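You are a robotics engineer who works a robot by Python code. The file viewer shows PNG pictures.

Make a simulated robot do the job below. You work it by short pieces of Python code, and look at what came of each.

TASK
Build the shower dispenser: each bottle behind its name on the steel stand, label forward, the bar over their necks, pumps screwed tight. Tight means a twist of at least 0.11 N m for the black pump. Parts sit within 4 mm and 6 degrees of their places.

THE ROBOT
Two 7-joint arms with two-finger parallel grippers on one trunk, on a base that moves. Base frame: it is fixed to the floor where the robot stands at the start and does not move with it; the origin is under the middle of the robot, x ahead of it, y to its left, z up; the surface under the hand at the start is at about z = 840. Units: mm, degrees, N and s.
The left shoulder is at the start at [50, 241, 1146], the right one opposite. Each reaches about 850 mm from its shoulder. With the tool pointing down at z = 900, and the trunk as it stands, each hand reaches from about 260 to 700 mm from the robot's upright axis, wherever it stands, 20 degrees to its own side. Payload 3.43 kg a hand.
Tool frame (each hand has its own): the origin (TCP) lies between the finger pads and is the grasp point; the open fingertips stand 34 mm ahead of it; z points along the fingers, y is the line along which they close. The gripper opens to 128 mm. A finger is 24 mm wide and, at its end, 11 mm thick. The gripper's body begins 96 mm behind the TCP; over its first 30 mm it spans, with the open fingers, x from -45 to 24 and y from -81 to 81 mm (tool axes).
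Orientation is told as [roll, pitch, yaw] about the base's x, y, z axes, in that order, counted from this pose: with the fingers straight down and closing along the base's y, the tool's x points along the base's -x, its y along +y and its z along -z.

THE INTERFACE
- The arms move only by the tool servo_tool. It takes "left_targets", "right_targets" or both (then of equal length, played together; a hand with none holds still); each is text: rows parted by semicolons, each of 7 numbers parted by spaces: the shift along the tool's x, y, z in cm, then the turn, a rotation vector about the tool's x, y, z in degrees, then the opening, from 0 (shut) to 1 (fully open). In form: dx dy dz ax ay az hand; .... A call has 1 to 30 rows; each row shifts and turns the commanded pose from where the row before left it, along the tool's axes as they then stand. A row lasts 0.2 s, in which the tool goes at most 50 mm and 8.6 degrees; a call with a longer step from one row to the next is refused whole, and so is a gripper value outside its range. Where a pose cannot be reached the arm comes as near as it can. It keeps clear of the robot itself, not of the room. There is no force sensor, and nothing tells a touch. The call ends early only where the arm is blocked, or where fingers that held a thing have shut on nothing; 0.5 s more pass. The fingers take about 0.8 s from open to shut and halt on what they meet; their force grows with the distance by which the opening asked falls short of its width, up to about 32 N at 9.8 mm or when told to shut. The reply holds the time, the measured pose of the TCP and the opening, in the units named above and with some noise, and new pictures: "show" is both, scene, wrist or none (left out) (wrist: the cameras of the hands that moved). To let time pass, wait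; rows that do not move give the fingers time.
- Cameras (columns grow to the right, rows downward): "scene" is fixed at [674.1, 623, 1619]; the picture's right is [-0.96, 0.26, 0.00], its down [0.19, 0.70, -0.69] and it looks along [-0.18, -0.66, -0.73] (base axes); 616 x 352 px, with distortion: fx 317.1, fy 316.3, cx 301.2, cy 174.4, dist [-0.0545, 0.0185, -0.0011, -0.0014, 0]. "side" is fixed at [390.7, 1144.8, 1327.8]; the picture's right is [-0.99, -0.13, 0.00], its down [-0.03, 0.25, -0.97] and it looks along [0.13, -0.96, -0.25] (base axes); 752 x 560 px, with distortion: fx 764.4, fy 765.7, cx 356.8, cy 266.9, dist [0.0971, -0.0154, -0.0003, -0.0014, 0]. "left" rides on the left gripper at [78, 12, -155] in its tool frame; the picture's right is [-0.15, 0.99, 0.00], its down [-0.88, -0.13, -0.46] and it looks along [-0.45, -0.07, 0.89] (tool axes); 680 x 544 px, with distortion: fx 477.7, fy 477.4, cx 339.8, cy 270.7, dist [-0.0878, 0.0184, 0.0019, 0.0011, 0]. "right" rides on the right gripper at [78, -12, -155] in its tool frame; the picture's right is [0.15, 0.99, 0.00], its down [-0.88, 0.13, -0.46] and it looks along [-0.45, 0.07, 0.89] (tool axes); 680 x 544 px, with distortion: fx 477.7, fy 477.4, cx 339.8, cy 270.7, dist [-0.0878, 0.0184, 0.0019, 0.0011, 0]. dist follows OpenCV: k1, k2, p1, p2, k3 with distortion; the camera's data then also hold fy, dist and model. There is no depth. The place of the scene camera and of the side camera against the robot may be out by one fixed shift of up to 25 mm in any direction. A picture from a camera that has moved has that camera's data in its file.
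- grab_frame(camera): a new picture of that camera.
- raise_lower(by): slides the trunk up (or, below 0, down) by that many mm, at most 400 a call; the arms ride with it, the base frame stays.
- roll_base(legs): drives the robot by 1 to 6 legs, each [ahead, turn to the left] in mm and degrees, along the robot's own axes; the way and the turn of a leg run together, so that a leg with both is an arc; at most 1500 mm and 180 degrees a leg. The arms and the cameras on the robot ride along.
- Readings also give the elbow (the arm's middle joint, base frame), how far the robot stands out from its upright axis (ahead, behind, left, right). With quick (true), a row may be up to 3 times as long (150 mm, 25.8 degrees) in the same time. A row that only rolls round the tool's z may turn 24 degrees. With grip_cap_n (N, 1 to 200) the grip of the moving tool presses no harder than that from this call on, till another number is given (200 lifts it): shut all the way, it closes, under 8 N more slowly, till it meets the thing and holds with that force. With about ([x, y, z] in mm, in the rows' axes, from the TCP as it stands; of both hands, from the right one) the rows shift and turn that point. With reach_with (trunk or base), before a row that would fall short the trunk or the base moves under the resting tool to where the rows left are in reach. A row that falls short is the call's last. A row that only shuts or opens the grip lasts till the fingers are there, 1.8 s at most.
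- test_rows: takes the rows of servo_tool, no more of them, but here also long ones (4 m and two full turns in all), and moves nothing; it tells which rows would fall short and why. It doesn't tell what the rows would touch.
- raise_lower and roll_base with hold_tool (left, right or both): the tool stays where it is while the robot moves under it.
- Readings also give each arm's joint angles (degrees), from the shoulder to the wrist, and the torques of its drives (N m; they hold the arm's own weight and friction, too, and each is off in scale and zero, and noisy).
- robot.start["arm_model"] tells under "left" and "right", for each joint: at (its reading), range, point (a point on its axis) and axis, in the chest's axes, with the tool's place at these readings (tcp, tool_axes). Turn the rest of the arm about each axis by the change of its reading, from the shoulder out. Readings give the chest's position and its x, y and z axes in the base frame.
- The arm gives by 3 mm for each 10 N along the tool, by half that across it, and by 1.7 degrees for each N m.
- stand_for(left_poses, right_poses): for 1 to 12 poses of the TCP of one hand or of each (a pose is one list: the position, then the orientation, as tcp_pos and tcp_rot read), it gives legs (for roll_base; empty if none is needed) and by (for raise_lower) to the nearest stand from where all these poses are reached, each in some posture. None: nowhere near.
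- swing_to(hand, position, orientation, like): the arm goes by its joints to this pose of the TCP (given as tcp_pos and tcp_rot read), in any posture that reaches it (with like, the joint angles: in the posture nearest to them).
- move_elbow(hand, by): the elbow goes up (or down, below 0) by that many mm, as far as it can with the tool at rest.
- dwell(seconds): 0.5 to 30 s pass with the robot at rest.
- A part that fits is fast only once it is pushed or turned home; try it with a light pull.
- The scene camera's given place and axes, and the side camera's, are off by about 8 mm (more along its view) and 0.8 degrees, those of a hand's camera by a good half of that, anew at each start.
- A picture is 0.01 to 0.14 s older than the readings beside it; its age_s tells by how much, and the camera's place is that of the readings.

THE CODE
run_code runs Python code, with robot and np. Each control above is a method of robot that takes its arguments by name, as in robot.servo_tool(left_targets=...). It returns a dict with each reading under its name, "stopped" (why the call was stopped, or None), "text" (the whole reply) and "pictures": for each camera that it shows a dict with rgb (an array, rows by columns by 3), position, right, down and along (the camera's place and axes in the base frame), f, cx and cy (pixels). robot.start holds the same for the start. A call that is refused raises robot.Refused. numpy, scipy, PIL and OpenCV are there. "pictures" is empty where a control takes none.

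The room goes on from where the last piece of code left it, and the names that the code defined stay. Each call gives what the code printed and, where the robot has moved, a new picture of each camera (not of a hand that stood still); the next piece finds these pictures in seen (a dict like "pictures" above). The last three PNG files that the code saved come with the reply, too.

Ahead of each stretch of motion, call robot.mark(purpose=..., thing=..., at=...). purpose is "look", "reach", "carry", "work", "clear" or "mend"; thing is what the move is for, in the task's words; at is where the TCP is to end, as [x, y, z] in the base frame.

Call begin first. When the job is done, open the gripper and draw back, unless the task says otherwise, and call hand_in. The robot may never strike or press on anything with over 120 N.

Request:
begin()

```text
The code runs in /workdir/runs/start0.
time: 0.0
left_tcp_pos: [347.5, 135.7, 1209.8]
left_tcp_rot: [0.0, 0.1, 0.0]
left_gripper_width: 128.1
left_joint angles: [128.9, 32.9, -81.6, 96.7, 128.8, -112.8, 74.4]
left_joint torques: [7.37, -0.56, 5.6, -3.51, -0.07, -0.11, 0.09]
left_elbow: [255.8, 393.2, 1318.1]
right_tcp_pos: [392.7, -198.4, 1101.7]
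right_tcp_rot: [0.0, -0.1, 0.1]
right_gripper_width: 128.1
right_joint angles: [102.4, 44.0, -68.8, 107.0, -71.2, 115.2, -111.0]
right_joint torques: [12.96, 0.06, 4.32, -1.73, 0.07, 0.04, -0.12]
right_elbow: [279.1, -441.0, 1203.8]
trunk travel left (down, up): [-317.0, 84.0]
robot x, y, heading: [-0.8, -2.1, -0.1]
stands out: [438.0, 280.0, 457.0, 512.0]
chest position: [-0.4, -0.1, 1145.8]
chest axes: [[1.0, 0.0, 0.0], [0.0, 1.0, 0.0], [0.0, 0.0, 1.0]]
at 0 s; pictures: scene, right, left, side
```

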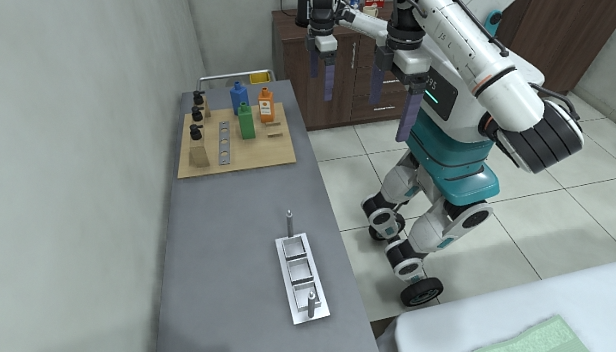

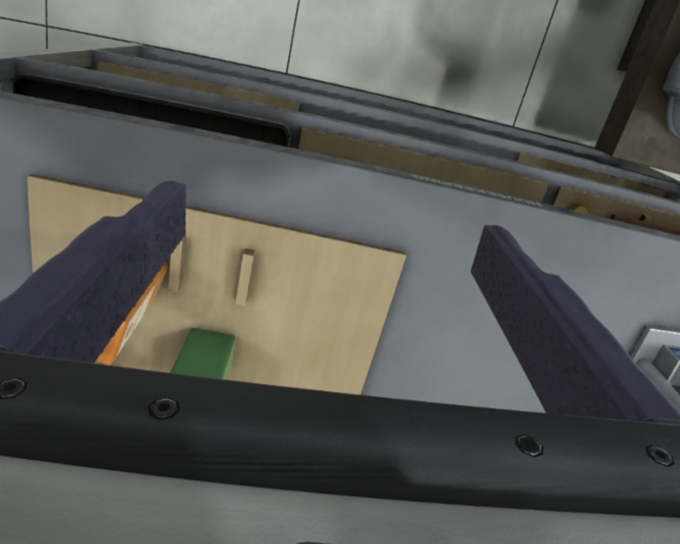

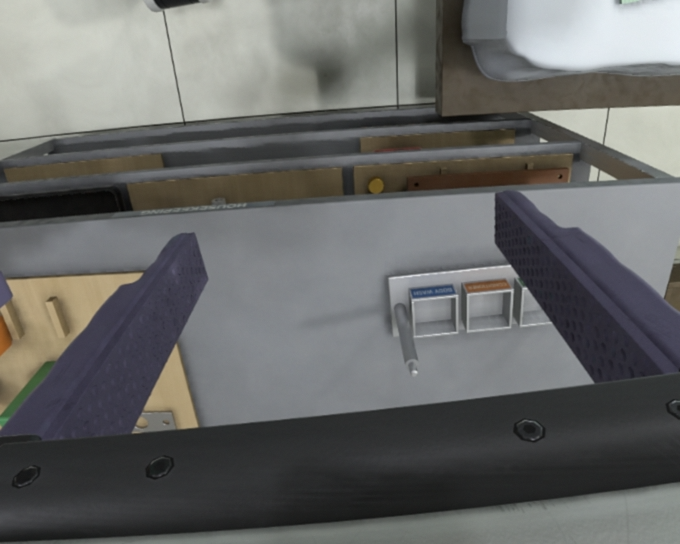

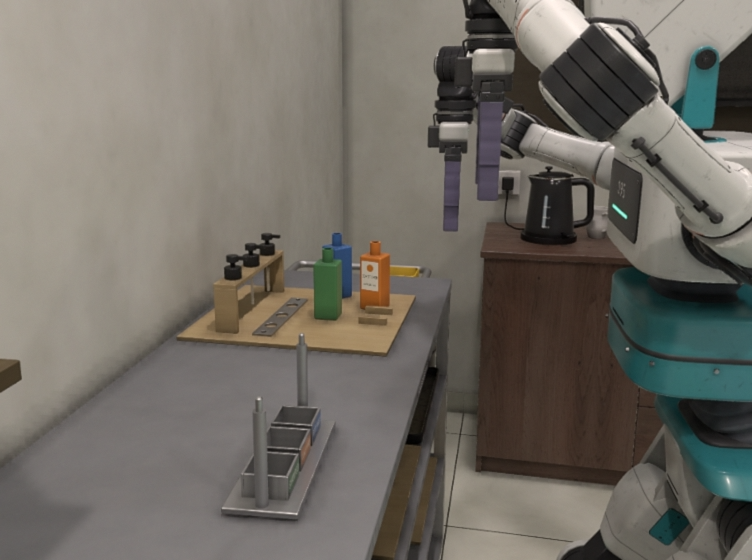

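```python
import cv2, json
from PIL import Image
print(robot.start.keys())
for k,v in robot.start['pictures'].items():
    print(k,{a:b for a,b in v.items() if a!='rgb'})
print(json.dumps(robot.start['arm_model'],default=lambda o:np.array(o).tolist()))
def crop(p,box,s,name):
    im=p['rgb'] if isinstance(p,dict) else p
    x0,y0,x1,y1=box
    c=cv2.resize(np.ascontiguousarray(im[y0:y1,x0:x1]).astype(np.uint8),None,fx=s,fy=s,interpolation=cv2.INTER_CUBIC)
    Image.fromarray(c).save(name)
P0=robot.start['pictures']
crop(P0['side'],(170,215,430,365),5,'a.png')
crop(P0['side'],(200,320,360,530),5,'b.png')
crop(P0['scene'],(165,70,310,190),8,'c.png')
```

```text
dict_keys(['stopped', 'text', 'time', 'left_tcp_pos', 'left_tcp_rot', 'left_gripper_width', 'left_joint angles', 'left_joint torques', 'left_elbow', 'right_tcp_pos', 'right_tcp_rot', 'right_gripper_width', 'right_joint angles', 'right_joint torques', 'right_elbow', 'trunk travel left (down, up)', 'robot x, y, heading', 'stands out', 'chest position', 'chest axes', 'pictures', 'arm_model'])
scene {'position': array([ 674.1,  623. , 1619. ]), 'right': array([-0.9643,  0.2649,  0.    ]), 'down': array([ 0.1927,  0.7015, -0.6861]), 'along': array([-0.1817, -0.6616, -0.7275]), 'f': 317.1, 'cx': 301.2, 'cy': 174.4, 'fy': 316.3, 'dist': array([-0.0545,  0.0185, -0.0011, -0.0014,  0.    ]), 'model': 'radial', 'age_s': 0.116}
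right {'position': array([ 315.7, -211.4, 1255.9]), 'right': array([-1.452e-01,  9.894e-01, -5.000e-04]), 'down': array([0.8808, 0.1295, 0.4554]), 'along': array([ 0.4507,  0.0657, -0.8903]), 'f': 477.7, 'cx': 339.8, 'cy': 270.7, 'fy': 477.4, 'dist': array([-0.0878,  0.0184,  0.0019,  0.0011,  0.    ]), 'model': 'radial', 'age_s': 0.132}
left {'position': array([ 268.6,  147.5, 1366.1]), 'right': array([ 0.1473,  0.9891, -0.    ]), 'down': array([ 0.8812, -0.1312,  0.4542]), 'along': array([ 0.4493, -0.0669, -0.8909]), 'f': 477.7, 'cx': 339.8, 'cy': 270.7, 'fy': 477.4, 'dist': array([-0.0878,  0.0184,  0.0019,  0.0011,  0.    ]), 'model': 'radial', 'age_s': 0.105}
side {'position': array([ 390.7, 1144.8, 1327.8]), 'right': array([-0.9916, -0.1294,  0.    ]), 'down': array([-0.0327,  0.2505, -0.9676]), 'along': array([ 0.1252, -0.9594, -0.2527]), 'f': 764.4, 'cx': 356.8, 'cy': 266.9, 'fy': 765.7, 'dist': array([ 0.0971, -0.0154, -0.0003, -0.0014,  0.    ]), 'model': 'radial', 'age_s': 0.132}
{"left": {"at": [128.95, 32.93, -81.61, 96.66, 128.76, -112.75, 74.36], "range": [[-66.0, 170.0], [-23.0, 147.0], [-147.0, 147.0], [2.0, 144.0], [-164.0, 164.0], [-115.0, 115.0], [-172.0, 172.0]], "point": [[50.0, 176.7, 0.0], [50.0, 241.1, 0.0], [110.7, 291.7, 49.1], [258.9, 393.1, 172.6], [296.5, 316.7, 221.3], [347.2, 135.6, 300.3], [347.2, 135.5, 245.3]], "axis": [[0.0, -1.0, 0.0], [-0.6286, 0.0, 0.7777], [-0.6528, -0.5436, -0.5276], [0.6835, -0.1224, -0.7196], [-0.2486, 0.8878, -0.3872], [-0.9631, -0.2692, 0.0011], [0.0009, 0.0007, 1.0]], "slides": [false, false, false, false, false, false, false], "tcp": [347.0, 135.4, 64.3], "tool_axes": [[-1.0, 0.0004, 0.0009], [0.0004, 1.0, -0.0007], [-0.0009, -0.0007, -1.0]]}, "right": {"at": [102.36, 43.95, -68.78, 107.01, -71.2, 115.16, -110.97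], "range": [[-66.0, 170.0], [-23.0, 147.0], [-147.0, 147.0], [2.0, 144.0], [-164.0, 164.0], [-115.0, 115.0], [-172.0, 172.0]], "point": [[50.0, -176.8, 0.0], [50.0, -241.2, 0.0], [115.4, -305.7, 14.3], [279.1, -442.9, 57.6], [326.9, -371.1, 104.3], [393.1, -198.8, 191.1], [393.1, -198.8, 136.1]], "axis": [[0.0, -1.0, 0.0], [0.2141, 0.0, -0.9768], [0.7032, -0.694, 0.1542], [-0.445, -0.2606, 0.8568], [0.3245, 0.8448, 0.4255], [-0.9335, 0.3585, 0.0003], [-0.0002, 0.0005, -1.0]], "slides": [false, false, false, false, false, false, false], "tcp": [393.1, -198.7, -44.9], "tool_axes": [[-1.0, 0.0006, 0.0002], [0.0006, 1.0, 0.0005], [-0.0002, 0.0005, -1.0]]}}
at 0 s; pictures: a.png, b.png, c.png
```

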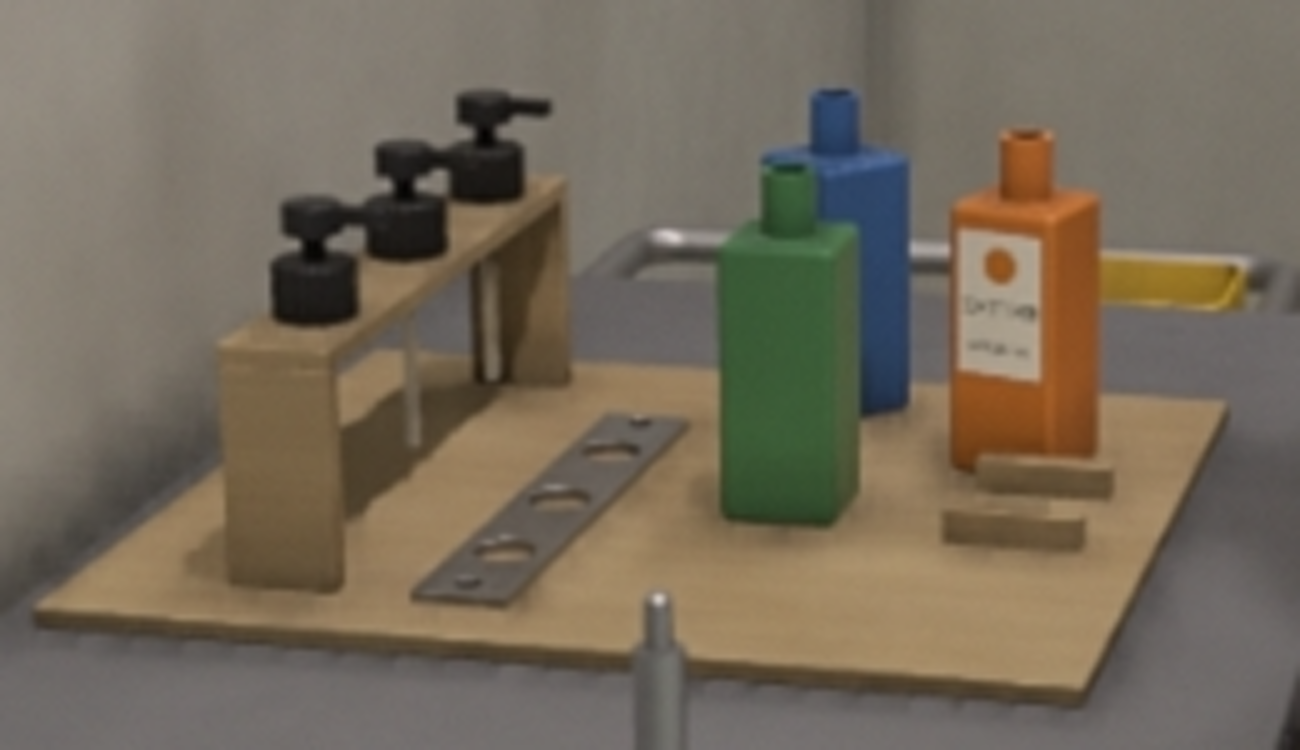

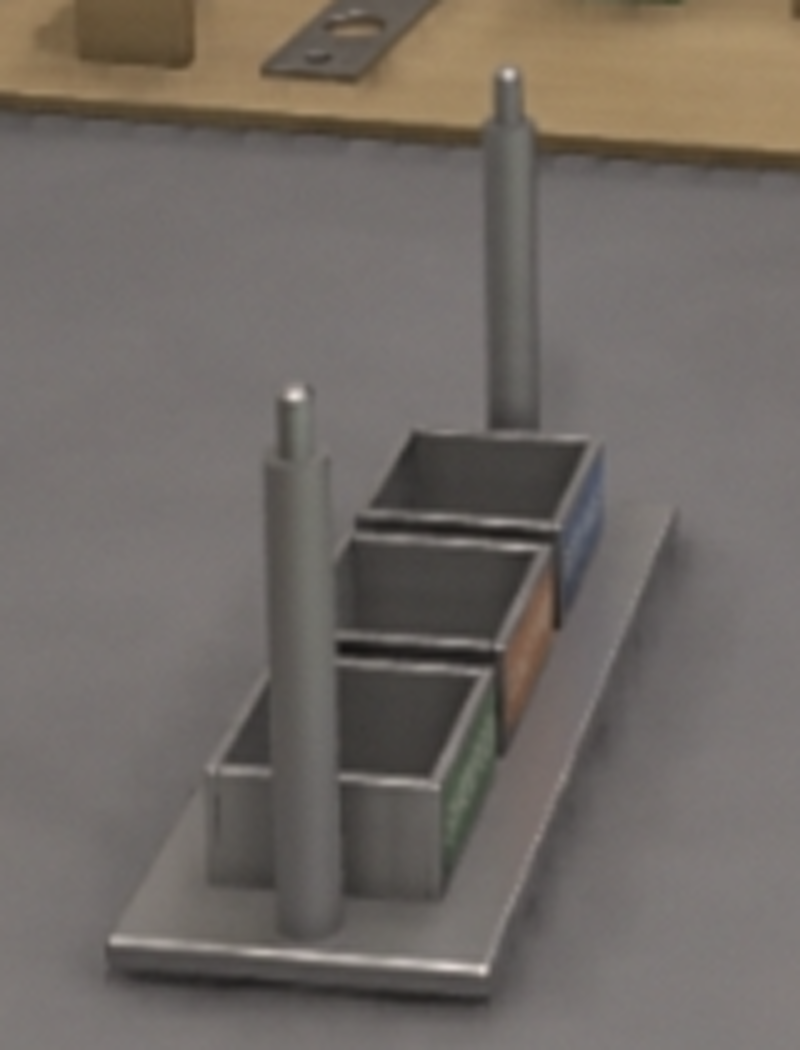

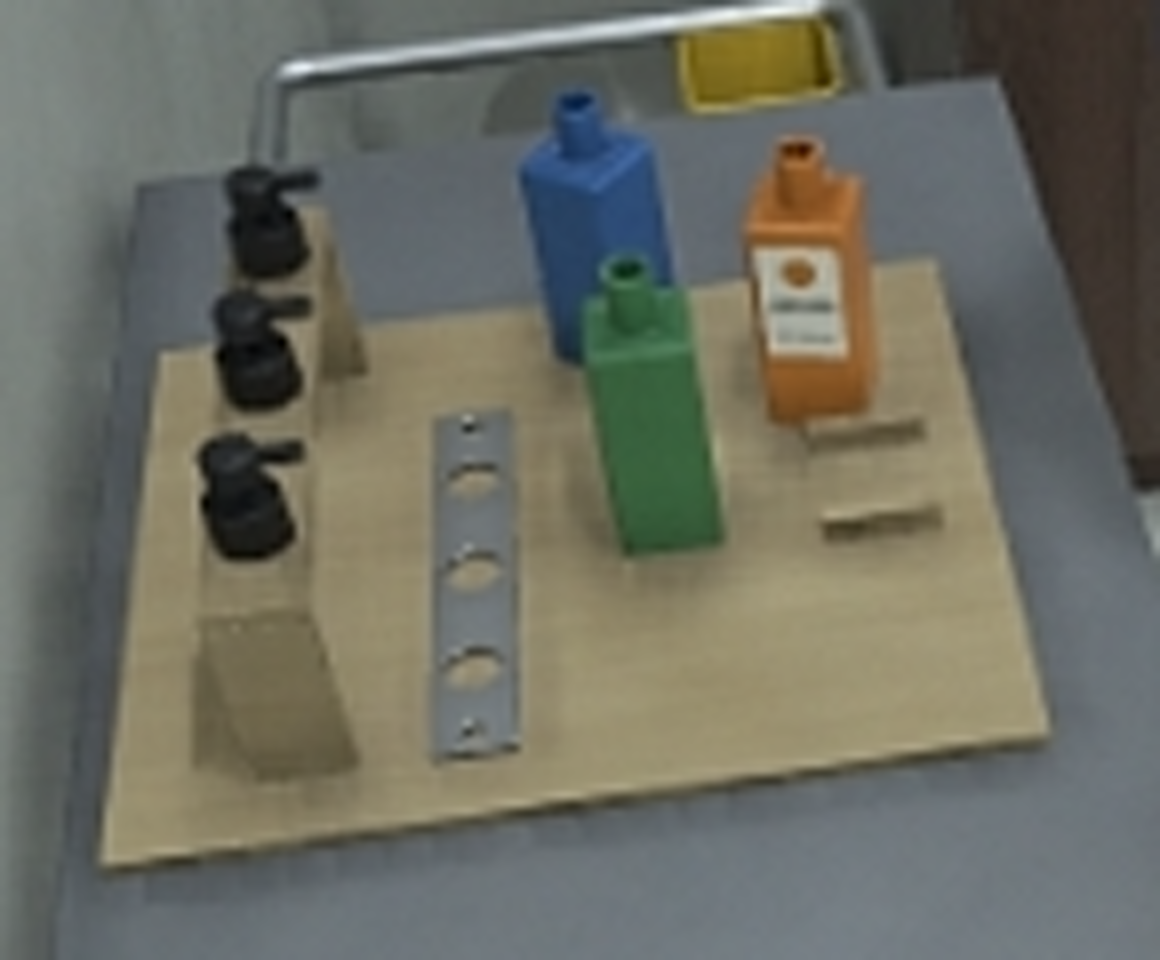

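```python
def avg(cam,n=8):
    fr=[];
    for i in range(n):
        r=robot.grab_frame(camera=cam); fr.append(r['pictures'][cam])
    p=dict(fr[-1]); p['rgb']=np.clip(np.mean([f['rgb'].astype(float) for f in fr],0)+.5,0,255).astype(np.uint8)
    for k in ['position','right','down','along']:
        p[k]=np.mean([f[k] for f in fr],0)
    p['sd']=np.std([f['position'] for f in fr],0)
    return p
r=robot.grab_frame(camera='left'); print(r['text']); print(r.keys())
A0={c:avg(c,6) for c in ['scene','side','left','right']}
for k,v in A0.items(): print(k,v['position'],v['sd'],v['along'])
crop(A0['left'],(375,250,575,390),6,'a.png')
crop(A0['scene'],(260,200,345,335),8,'b.png')
crop(A0['right'],(20,160,420,410),3,'c.png')
```

```text
taken
dict_keys(['stopped', 'text', 'taken', 'pictures'])
scene [ 674.1  623.  1619. ] [0. 0. 0.] [-0.1817 -0.6616 -0.7275]
side [ 390.7 1144.8 1327.8] [0. 0. 0.] [ 0.1252 -0.9594 -0.2527]
left [ 268.6  147.5 1366.1] [5.68434189e-14 0.00000000e+00 2.27373675e-13] [ 0.4493 -0.0669 -0.8909]
right [ 315.7 -211.4 1255.9] [0.00000000e+00 0.00000000e+00 2.27373675e-13] [ 0.4507  0.0657 -0.8903]
at 0 s; pictures: a.png, b.png, c.png
```

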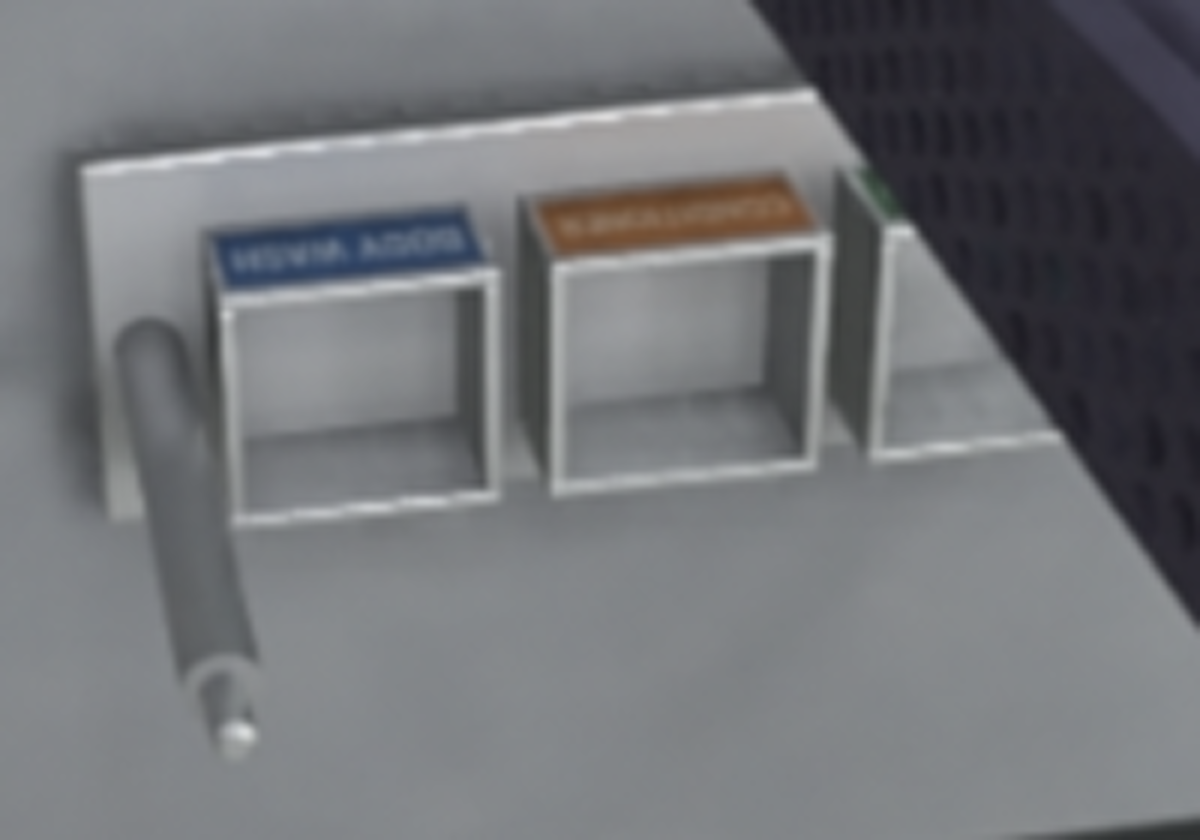

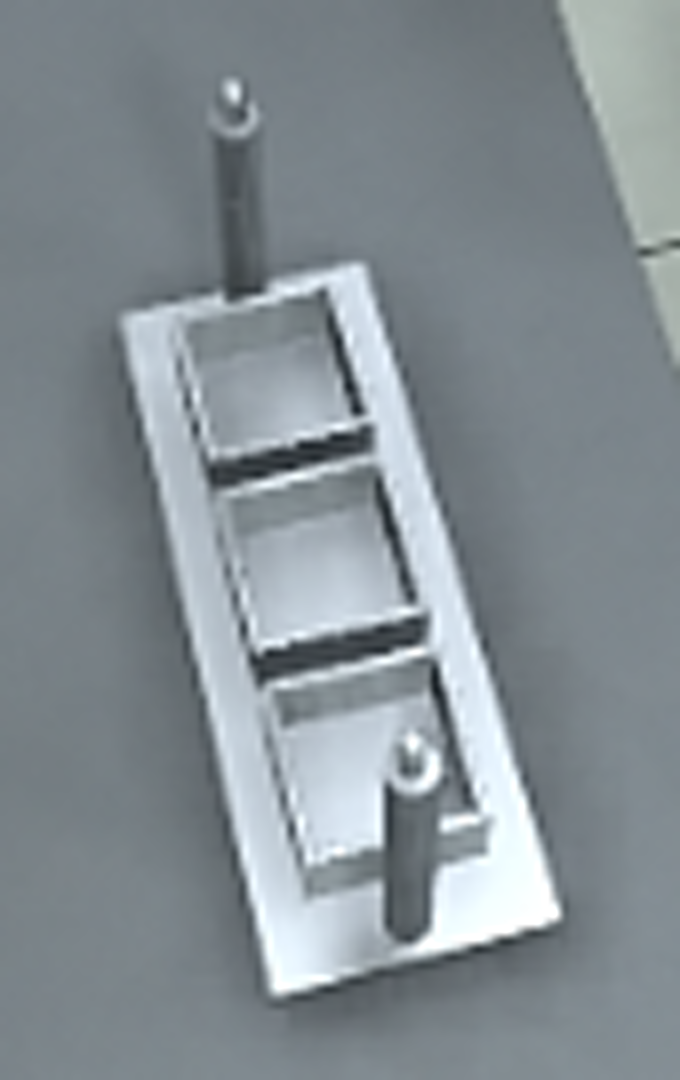

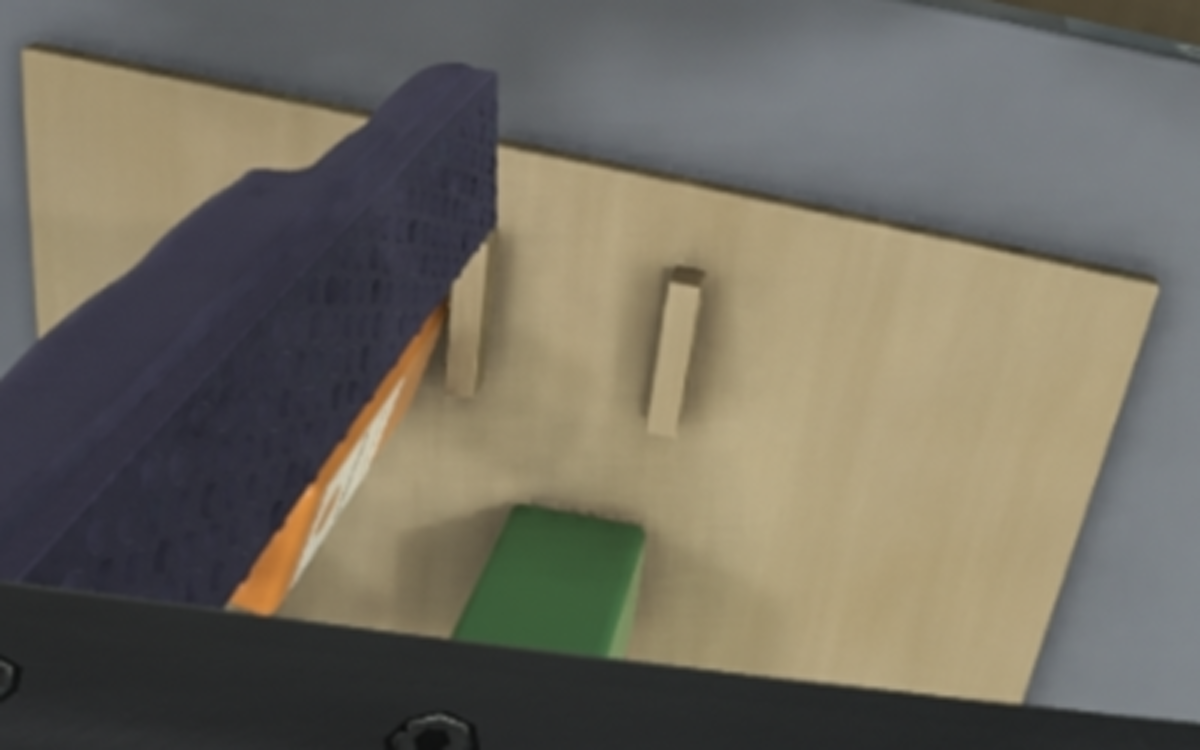

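```python
from scipy.spatial.transform import Rotation as Rot
from scipy.optimize import least_squares
def Kof(p): return np.array([[p['f'],0,p['cx']],[0,p['fy'],p['cy']],[0,0,1.]])
def Rof(p):
    M=np.array([p['right'],p['down'],p['along']]).T
    U,S,Vt=np.linalg.svd(M); return U@Vt
def proj(p,X):
    X=np.atleast_2d(np.array(X,float)); c=(X-p['position'])@Rof(p)
    x=c[:,0]/c[:,2]; y=c[:,1]/c[:,2]; k1,k2,p1,p2,k3=p['dist']; r2=x*x+y*y
    d=1+k1*r2+k2*r2**2+k3*r2**3
    xd=x*d+2*p1*x*y+p2*(r2+2*x*x); yd=y*d+p1*(r2+2*y*y)+2*p2*x*y
    return np.c_[p['f']*xd+p['cx'],p['fy']*yd+p['cy']]
def ray(p,uv):
    n=cv2.undistortPointsIter(np.array([[uv]],float),Kof(p),np.array(p['dist']),None,None,(3,50,1e-9))[0,0]
    d=Rof(p)@np.array([n[0],n[1],1]); return d/np.linalg.norm(d)
def onz(p,uv,z):
    d=ray(p,uv); return p['position']+d*(z-p['position'][2])/d[2]
def tri(obs):
    A=np.zeros((3,3));b=np.zeros(3)
    for p,uv in obs:
        d=ray(p,uv);M=np.eye(3)-np.outer(d,d);A+=M;b+=M@p['position']
    X=np.linalg.solve(A,b)
    return X,[np.round(proj(p,X)[0]-uv,1) for p,uv in obs]
def cp(x0,y0,s): return lambda X,Y:(x0+(X+.5)/s-.5,y0+(Y+.5)/s-.5)
np.set_printoptions(precision=1,suppress=True,linewidth=150)
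L=cp(375,250,6);S=cp(260,200,8);D=cp(200,320,5);D2=cp(170,215,5);S2=cp(165,70,8);Rr=cp(20,160,3)
F={
'postR':dict(left=L(237,738),scene=S(232,88),side=D(508,72)),
'postL':dict(scene=S(413,742),side=D(295,390)),
'plFR':dict(left=L(83,167),scene=S(364,262),side=D(678,508)),
'plFL':dict(scene=S(563,917),side=D(490,968)),
'plBL':dict(scene=S(271,995),side=D(108,940)),
'p1FR':dict(left=L(220,298),scene=S(329,288),side=D(603,438)),
'p1FL':dict(left=L(498,268),scene=S(372,420),side=D(558,528)),
'p1BL':dict(left=L(499,497),scene=S(208,460),side=D(356,518)),
'p2FL':dict(left=L(830,232),scene=S(428,608),side=D(502,648)),
'p3FL':dict(scene=S(492,818),side=D(440,781)),
'p3BL':dict(scene=S(303,865),side=D(206,771)),
'bdFL':dict(right=Rr(1159,286),scene=S2(1049,732),side=D2(1085,692)),
'bdFR':dict(right=Rr(23,49),scene=S2(935,258),side=D2(1228,402)),
'bdBL':dict(scene=S2(102,863),side=D2(35,610)),
'gN':dict(scene=S2(625,268),side=D2(789,167)),
'oN':dict(scene=S2(798,149),side=D2(1027,134)),
'bN':dict(scene=S2(576,101),side=D2(835,93)),
'barFL':dict(scene=S2(521,746),side=D2(506,600)),
'barBL':dict(scene=S2(432,755),side=D2(413,595)),
'barFR':dict(scene=S2(512,409),side=D2(690,420)),
'barBR':dict(scene=S2(435,414),side=D2(608,414)),
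'pu1':dict(scene=S2(229,452),side=D2(311,203)),
'pu2':dict(scene=S2(241,302),side=D2(403,146)),
'pu3':dict(scene=S2(252,178),side=D2(483,95)),
}
for k,v in F.items():
    print(k,*tri([(A0[c],uv) for c,uv in v.items()]))
```

```text
postR [586.7 171.4 983.8] [array([-4.7,  0.2]), array([-1.8,  5.4]), array([ 5.5, -6.5])]
postL [591.9 373.3 974.9] [array([-3.7,  3.3]), array([ 8.6, -3.3])]
plFR [542.2 162.  853.8] [array([-3.5, -1.4]), array([-2.1,  4.8]), array([ 5.2, -7. ])]
plFL [546.4 385.8 844.1] [array([-3.4,  3.2]), array([ 9.2, -3.9])]
plBL [635.3 384.1 842.8] [array([-3.4,  3.3]), array([ 9.2, -3.3])]
p1FR [560.  184.9 882.9] [array([-3.3, -0.9]), array([-1.8,  4.3]), array([ 4.8, -6. ])]
p1FL [561.  238.5 883.5] [array([-3.8, -0.8]), array([-2.1,  5.2]), array([ 6.1, -7.1])]
p1BL [615.2 237.4 882.3] [array([-3.4, -1.3]), array([-2.2,  5.1]), array([ 6.1, -6.9])]
p2FL [562.3 303.9 883.2] [array([-3.4, -1.3]), array([-2.3,  5.1]), array([ 6.6, -7.2])]
p3FL [562.7 362.8 875.8] [array([-3.4,  3.2]), array([ 8.8, -3.6])]
p3BL [618.8 360.1 872.5] [array([-3.4,  3.1]), array([ 8.7, -3.2])]
bdFL [ 494.7 -125.4  850.2] [array([-3. , -1.3]), array([-1.8,  4. ]), array([ 4.9, -6.5])]
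bdFR [ 464.4 -476.1  854.4] [array([-5.1, -1.4]), array([-1.6,  4.1]), array([ 3.6, -5.6])]
bdBL [ 896.7 -180.7  834.4] [array([-2.9,  2. ]), array([ 6.1, -1.8])]
gN [ 632.6 -333.4  981.9] [array([-2.6,  2.2]), array([ 5.2, -2.8])]
oN [ 543.2 -403.2  983.9] [array([-2.6,  2.5]), array([ 5.4, -3.4])]
bN [ 636.  -478.1  982. ] [array([-2.5,  2.2]), array([ 5. , -2.9])]
barFL [ 717.2 -193.3  843.4] [array([-2.9,  2.3]), array([ 6.3, -2.6])]
barBL [ 755.3 -201.2  840.6] [array([-2.9,  2.2]), array([ 6.2, -2.4])]
barFR [ 694.2 -437.2  842. ] [array([-2.5,  2.1]), array([ 5.4, -2.6])]
barBR [ 732.2 -445.2  840.8] [array([-2.6,  2.1]), array([ 5.5, -2.5])]
pu1 [ 805.6 -252.3  979.5] [array([-2.8,  2.1]), array([ 5.5, -2.1])]
pu2 [ 797.5 -359.   978.7] [array([-2.8,  2.1]), array([ 5.5, -2.3])]
pu3 [ 788.5 -457.4  979.8] [array([-2.6,  2. ]), array([ 5. , -2.3])]
at 0 s; pictures: none, as the robot has not moved
```

```python
crop(A0['scene'],(290,100,560,352),4,'a.png')
crop(A0['side'],(360,220,752,560),3,'b.png')
for uv in [(0,222),(300,204),(480,193),(670,181)]: print('edge L',onz(A0['left'],uv,840))
for uv in [(0,95),(300,153),(550,208),(670,233)]: print('edge R',onz(A0['right'],uv,840))
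for uv in [(182,93),(170,220),(157,350)]: print('back',onz(A0['scene'],uv,840))
print('wheel',onz(A0['scene'],(422,292),90),onz(A0['scene'],(386,228),90))
poses=[[788,-457,1100,0,0,-90],[788,-457,980,0,0,-90],[805,-252,980,0,0,-90],[725,-320,880,0,0,-95],[590,340,1130,0,0,-90],[590,340,950,0,0,-90],[543,-403,950,0,0,160]]
print(robot.stand_for(right_poses=poses))
```

```text
edge L [ 405.2 -295.2  840. ]
edge L [441.3  75.2 840. ]
edge L [458.1 282.5 840. ]
edge L [473.3 508.3 840. ]
edge R [ 399.5 -496.5  840. ]
edge R [ 416.9 -231.9  840. ]
edge R [432.6   3.3 840. ]
edge R [437.9 131.9 840. ]
back [ 863.8 -715.4  840. ]
back [908.3  -7.7 840. ]
back [936.4 354.5 840. ]
wheel [-73.6 168.3  90. ] [ -65.5 -228.8   90. ]
{'stopped': None, 'text': 'legs: None\nby: None', 'legs': None, 'by': None, 'pictures': {}}
at 0 s; pictures: scene, side, a.png, b.png
```

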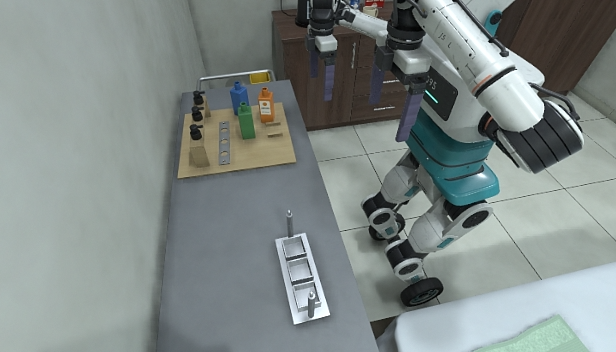

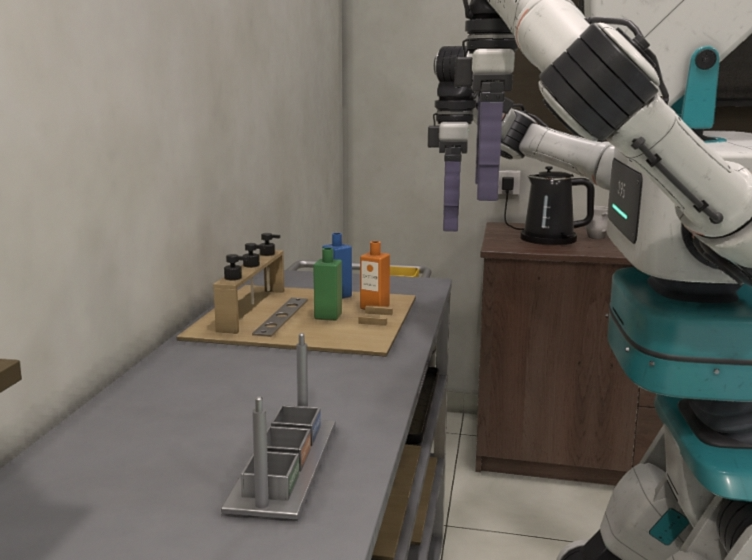

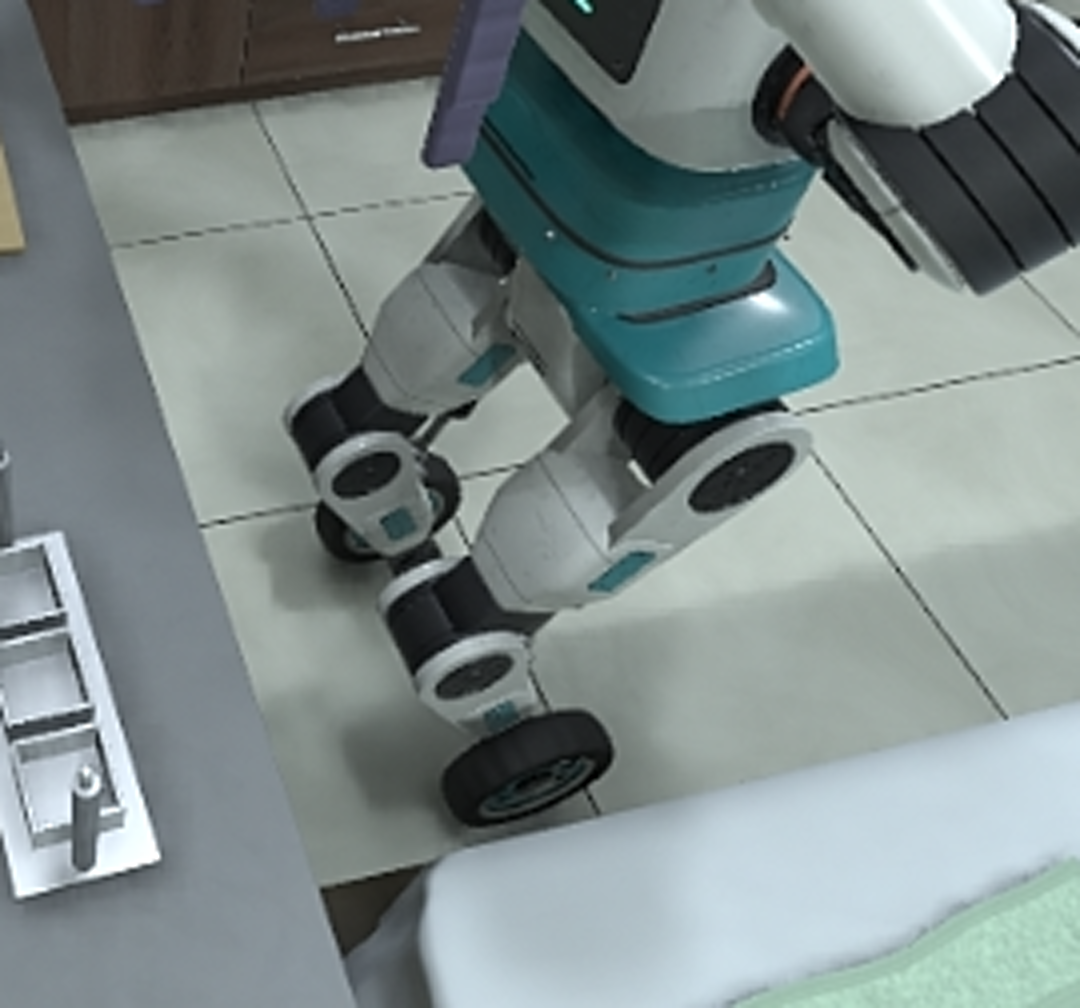

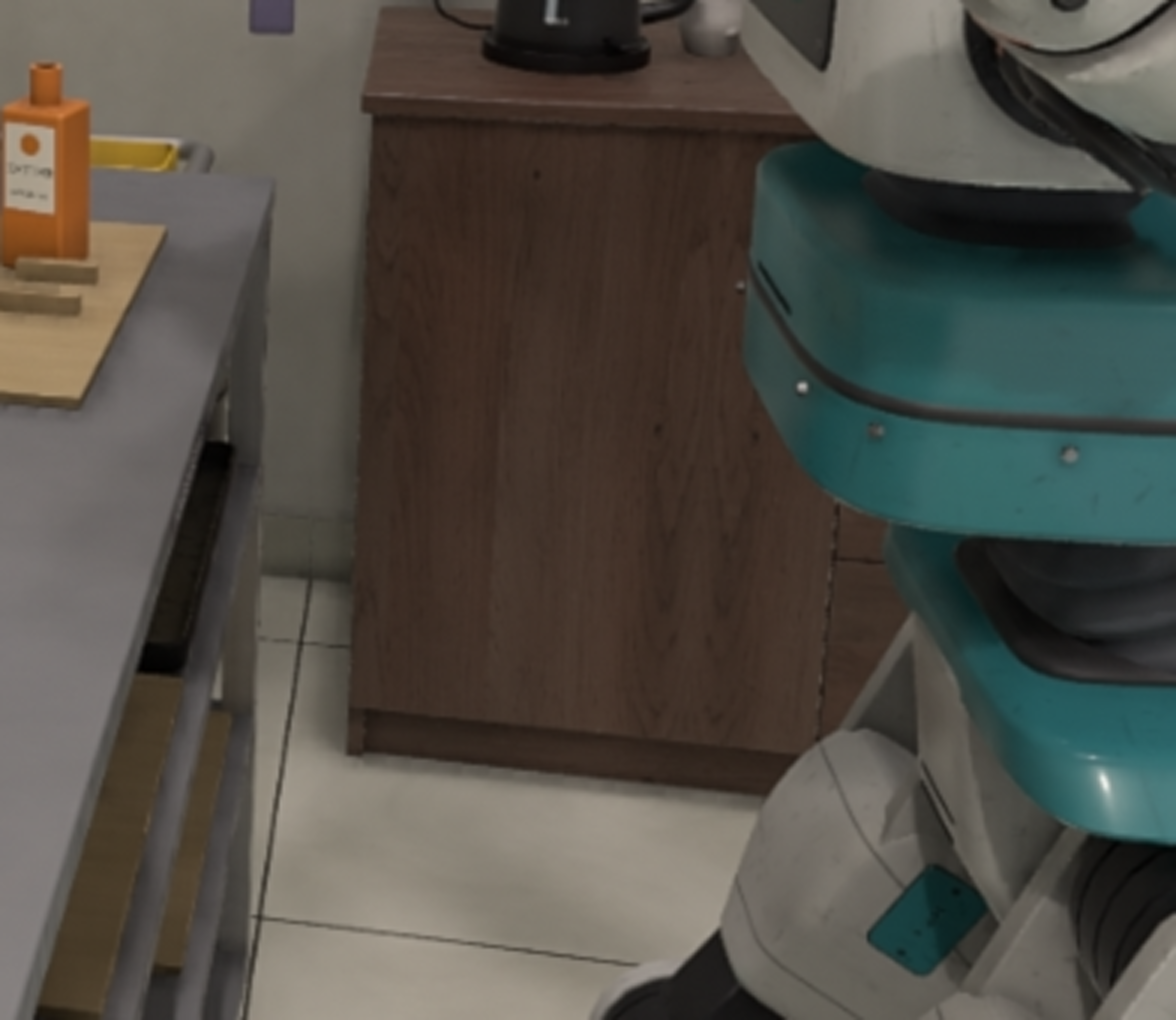

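```python
print('knee R',tri([(A0['scene'],(364,200)),(A0['side'],(563,552))]))
print('knee L',tri([(A0['scene'],(386,249)),(A0['left'],(155,9))]))
print('waist',tri([(A0['scene'],(427.5,158.5)),(A0['side'],(627.5,349))]))
R0=np.diag([-1.,1,-1])
def Rz(a): return Rot.from_euler('z',a,degrees=True).as_matrix()
def Rtool(rpy): return Rot.from_euler('xyz',rpy,degrees=True).as_matrix()@R0
AM=robot.start['arm_model']
def fk(q,h='right'):
    m=AM[h];R=np.eye(3);t=np.zeros(3);pts=[]
    for i in range(7):
        a=np.array(m['axis'][i]);a=a/np.linalg.norm(a);p=np.array(m['point'][i])
        pts.append(R@p+t)
        Ri=Rot.from_rotvec(a*np.radians(q[i]-m['at'][i])).as_matrix()
        t=R@(p-Ri@p)+t;R=R@Ri
    return R@np.array(m['tcp'])+t,R@np.array(m['tool_axes']).T,pts
def rows_between(poses):
    # poses: list of (pos,R,open); first is the start
    out=[]
    for (p0,Ra,_),(p1,Rb,g) in zip(poses[:-1],poses[1:]):
        d=Ra.T@(np.array(p1)-np.array(p0))/10; rv=Rot.from_matrix(Ra.T@Rb).as_rotvec(degrees=True)
        out.append(' '.join('%.4f'%v for v in [*d,*rv,g]))
    return '; '.join(out)
st=robot.start
p0=np.array(st['right_tcp_pos']);Ra=Rtool(st['right_tcp_rot'])
for az in [-65,15]:
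  for z in [880,980,1120]:
    for d in [540,570,595]:
        p=np.array([50+d*np.cos(np.radians(az)),-241+d*np.sin(np.radians(az)),z])
        r=robot.test_rows(right_targets=rows_between([(p0,Ra,1),(p,Rtool([0,0,-135]),1)]))
        print(az,z,d,r['text'].replace('\n',' | ')[:260])
```

```text
knee R (array([ 153.2, -199.8,  436.1]), [array([-2.9,  2.6]), array([ 8.1, -5.1])])
knee L (array([131. , -94.5, 341.4]), [array([-14.8, -18.4]), array([ 48.1, -30.4])])
waist (array([129.1,  57.4, 943.7]), [array([-3.9,  3.3]), array([ 8.7, -6.7])])
-65 880 540 every row is in reach
-65 880 570 every row is in reach
-65 880 595 every row is in reach
-65 980 540 every row is in reach
-65 980 570 every row is in reach
-65 980 595 every row is in reach
-65 1120 540 right hand would fall short: row 1 (row 1: joint 1, 6 at its end (1 is at the shoulder); short by 271.0 mm and 67.0 degrees; another posture of the arm reaches the last pose; with reach_with the robot looks for a place from which the rows are in reach)
-65 1120 570 right hand would fall short: row 1 (row 1: joint 1, 6 at its end (1 is at the shoulder); short by 279.0 mm and 66.0 degrees; another posture of the arm reaches the last pose; with reach_with the robot looks for a place from which the rows are in reach)
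-65 1120 595 right hand would fall short: row 1 (row 1: joint 1, 6 at its end (1 is at the shoulder); short by 280.0 mm and 64.0 degrees; no clear posture reaches the last pose from here; it does with the tool turned by [-21.0, -21.0, 0.0] degrees about the base axes; with
15 880 540 every row is in reach
15 880 570 every row is in reach
15 880 595 every row is in reach
15 980 540 every row is in reach
15 980 570 every row is in reach
15 980 595 every row is in reach
15 1120 540 every row is in reach
15 1120 570 every row is in reach
15 1120 595 right hand would fall short: row 1 (row 1: the arm is stretched; short by 22.0 mm and 10.0 degrees; no clear posture reaches the last pose from here; it does with the base 100.0 mm ahead and 0.0 to the left; it does with the tool turned by [21.0, -21.0, 0.0] d
at 0 s; pictures: scene, side
```

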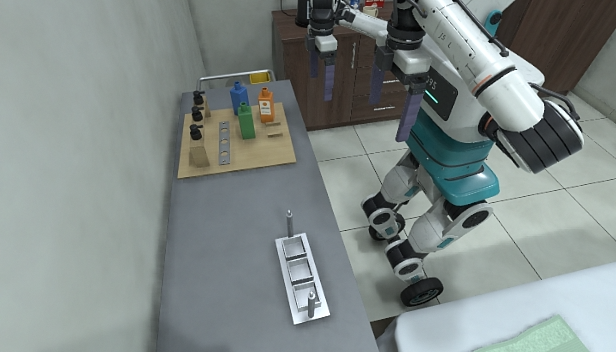

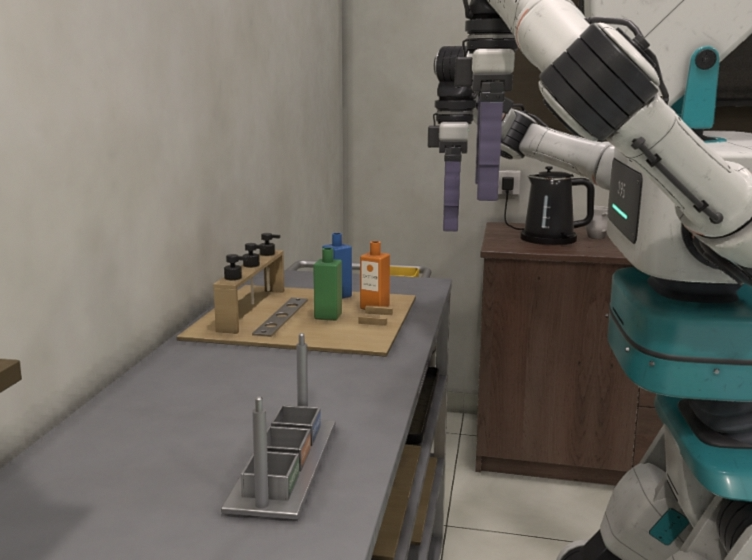

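```python
def eqtest(ahead,turn,up,wps,show=True):
    th=np.radians(turn); b=np.array([ahead*np.sin(th)/th,ahead*(1-np.cos(th))/th,up])
    poses=[(p0,Ra,1)]
    for x,y,z,yaw in wps:
        poses.append((Rz(-turn)@(np.array([x,y,z])-b),Rtool([0,0,yaw-turn]),1))
    r=robot.test_rows(right_targets=rows_between(poses))
    return r['text'].replace('\n',' | ')[:230]
for ahead,turn in [(210,20),(200,25),(180,30),(160,40)]:
    print(ahead,turn)
    print('  pump3',eqtest(ahead,turn,80,[(700,-200,1100,-50),(788,-457,1060,-95),(788,-457,985,-95),(788,-457,1100,-95),(740,-50,1130,-95),(590,340,1130,-90),(590,340,1020,-90)]))
    print('  pump3b',eqtest(ahead,turn,80,[(700,-200,1100,-50),(788,-457,1060,-185),(788,-457,985,-185),(788,-457,1100,-185),(740,-50,1130,-95),(590,212,1130,30),(590,212,1020,30)]))
    print('  orange',eqtest(ahead,turn,80,[(680,-200,1100,-80),(543,-403,1060,-200),(543,-403,950,-200),(543,-403,1100,-200),(700,-200,1100,-150),(700,50,1100,-110),(590,277,1100,-90),(590,277,950,-90)]))
    print('  bar',eqtest(ahead,turn,80,[(725,-320,1060,-95),(725,-320,880,-95),(725,-320,1050,-95),(700,50,1060,-90),(590,277,1060,-90),(590,277,1000,-90)]))
```

```text
210 20
  pump3 right hand would fall short: row 6, 7 (row 6: the arm would meet the robot's body; short by 23.0 mm and 0.0 degrees; no clear posture reaches the last pose from here; it does with the base 200.0 mm ahead and 0.0 to the left; it do
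  pump3b every row is in reach
  orange every row is in reach
  bar every row is in reach
200 25
  pump3 every row is in reach
  pump3b every row is in reach
  orange every row is in reach
  bar every row is in reach
180 30
  pump3 every row is in reach
  pump3b every row is in reach
  orange every row is in reach
  bar every row is in reach
160 40
  pump3 every row is in reach
  pump3b every row is in reach
  orange right hand would fall short: row 2, 3, 4 (row 2: joint 2, 6 at its end (1 is at the shoulder); short by 7.0 mm and 3.0 degrees; another posture of the arm reaches the last pose; with reach_with the robot looks for a place from whi
  bar every row is in reach
at 0 s; pictures: scene, side
```

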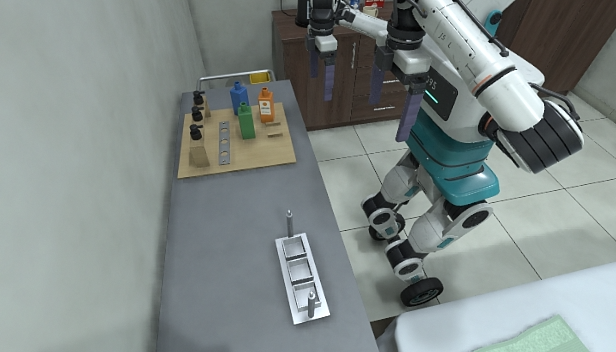

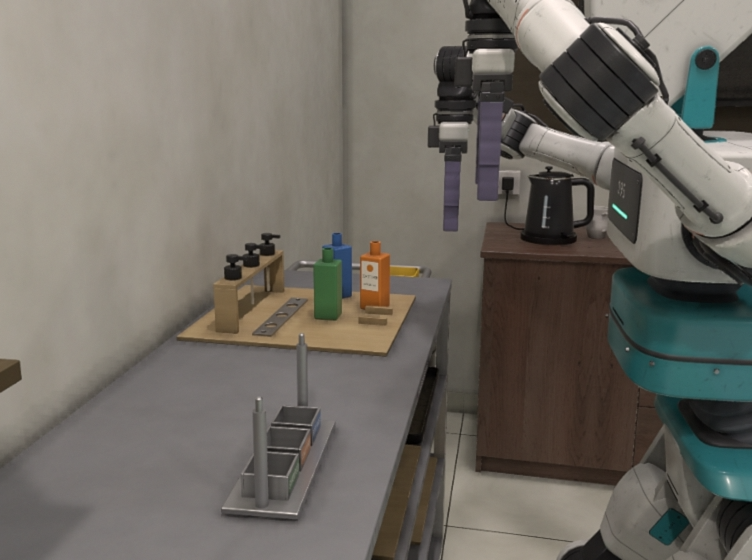

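```python
robot.mark(purpose="reach",thing="bottles",at=[393,-198,1182])
r=robot.raise_lower(by=80); print(r['text'])
A1={c:avg(c,4) for c in ['scene','side','left','right']}
```

```text
time: 1.5
left_tcp_pos: [345.9, 134.8, 1288.9]
left_tcp_rot: [0.0, 0.1, 0.0]
left_gripper_width: 128.1
left_joint angles: [128.9, 33.0, -81.6, 96.7, 128.8, -112.7, 74.4]
left_joint torques: [7.96, -0.85, 5.93, -3.28, 0.07, -0.17, 0.01]
left_elbow: [258.2, 393.8, 1397.0]
right_tcp_pos: [394.2, -198.8, 1179.2]
right_tcp_rot: [0.0, -0.1, 0.1]
right_gripper_width: 128.1
right_joint angles: [102.4, 44.0, -68.9, 107.0, -71.2, 115.0, -111.0]
right_joint torques: [13.38, -0.36, 4.63, -1.93, 0.2, 0.13, -0.13]
right_elbow: [279.0, -442.0, 1281.0]
trunk travel left (down, up): [-397.0, 4.0]
robot x, y, heading: [-0.8, -2.1, -0.1]
stands out: [438.0, 280.0, 457.0, 512.0]
chest position: [0.1, 0.3, 1225.9]
chest axes: [[1.0, 0.0, -0.0003], [0.0, 1.0, 0.0], [0.0003, 0.0, 1.0]]
at 2 s; pictures: scene, right, left, side
```

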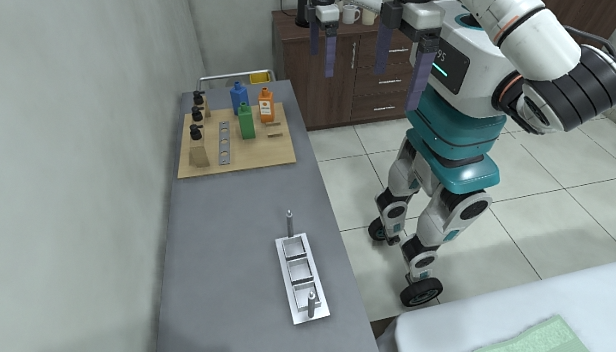

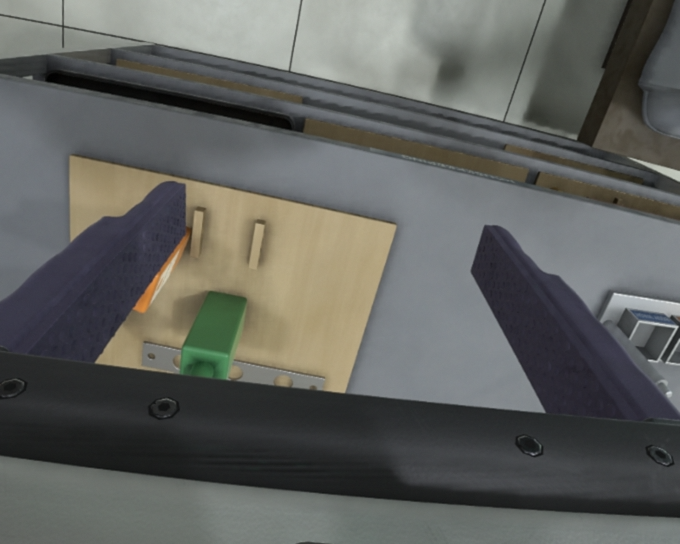

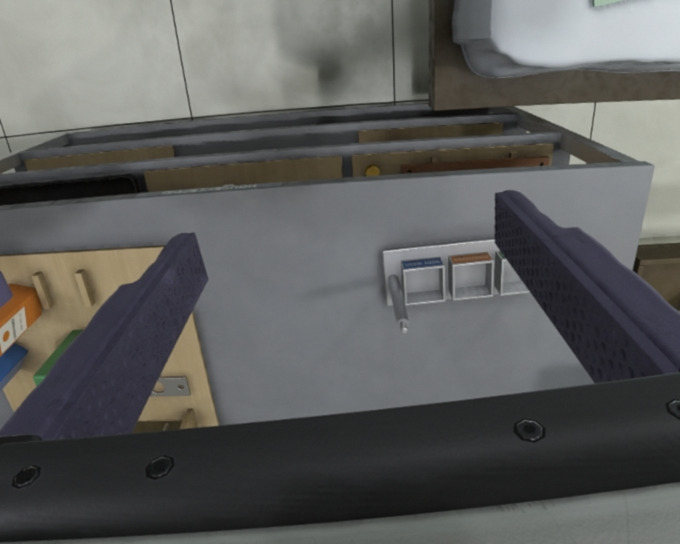

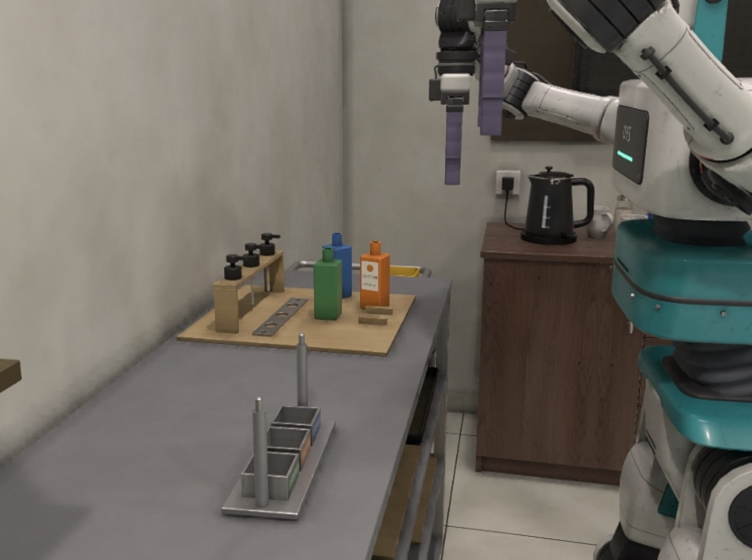

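```python
print({c:A1[c]['position'] for c in ['left','right']})
robot.mark(purpose="reach",thing="bottles",at=[619,54,1180])
r=robot.roll_base(legs=[[185,28]]); print(r['text'])
last=r
A2={c:avg(c,4) for c in ['scene','side','left','right']}
print({c:A2[c]['position'] for c in ['left','right']})
```

```text
{'left': array([ 269.9,  148.3, 1446. ]), 'right': array([ 315.5, -212. , 1336.7])}
time: 7.6
left_tcp_pos: [418.0, 295.2, 1290.2]
left_tcp_rot: [-0.1, 0.0, 23.7]
left_gripper_width: 128.1
left_joint angles: [129.0, 32.9, -81.6, 96.6, 128.8, -112.8, 74.3]
left_joint torques: [7.67, -0.54, 5.53, -3.35, -0.04, -0.13, 0.08]
left_elbow: [233.0, 496.4, 1399.7]
right_tcp_pos: [594.0, 8.2, 1179.6]
right_tcp_rot: [0.0, -0.2, 23.6]
right_gripper_width: 128.1
right_joint angles: [102.5, 44.0, -68.9, 107.0, -71.1, 115.1, -111.0]
right_joint torques: [12.93, -0.23, 4.44, -1.67, 0.08, 0.03, -0.11]
right_elbow: [589.4, -258.3, 1283.5]
trunk travel left (down, up): [-397.0, 4.0]
robot x, y, heading: [152.1, 29.3, 23.7]
stands out: [438.0, 280.0, 457.0, 512.0]
chest position: [154.5, 32.9, 1225.4]
chest axes: [[0.9155, 0.4023, 0.0], [-0.4023, 0.9155, 0.0], [0.0, 0.0, 1.0]]
stopped in leg 1: the robot was blocked (the scanner: something stands in the base's way); the commanded pose is now the measured one
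{'left': array([ 341.3,  276.4, 1447.2]), 'right': array([ 527.6,  -34.5, 1336.3])}
at 8 s; pictures: scene, right, left, side
```

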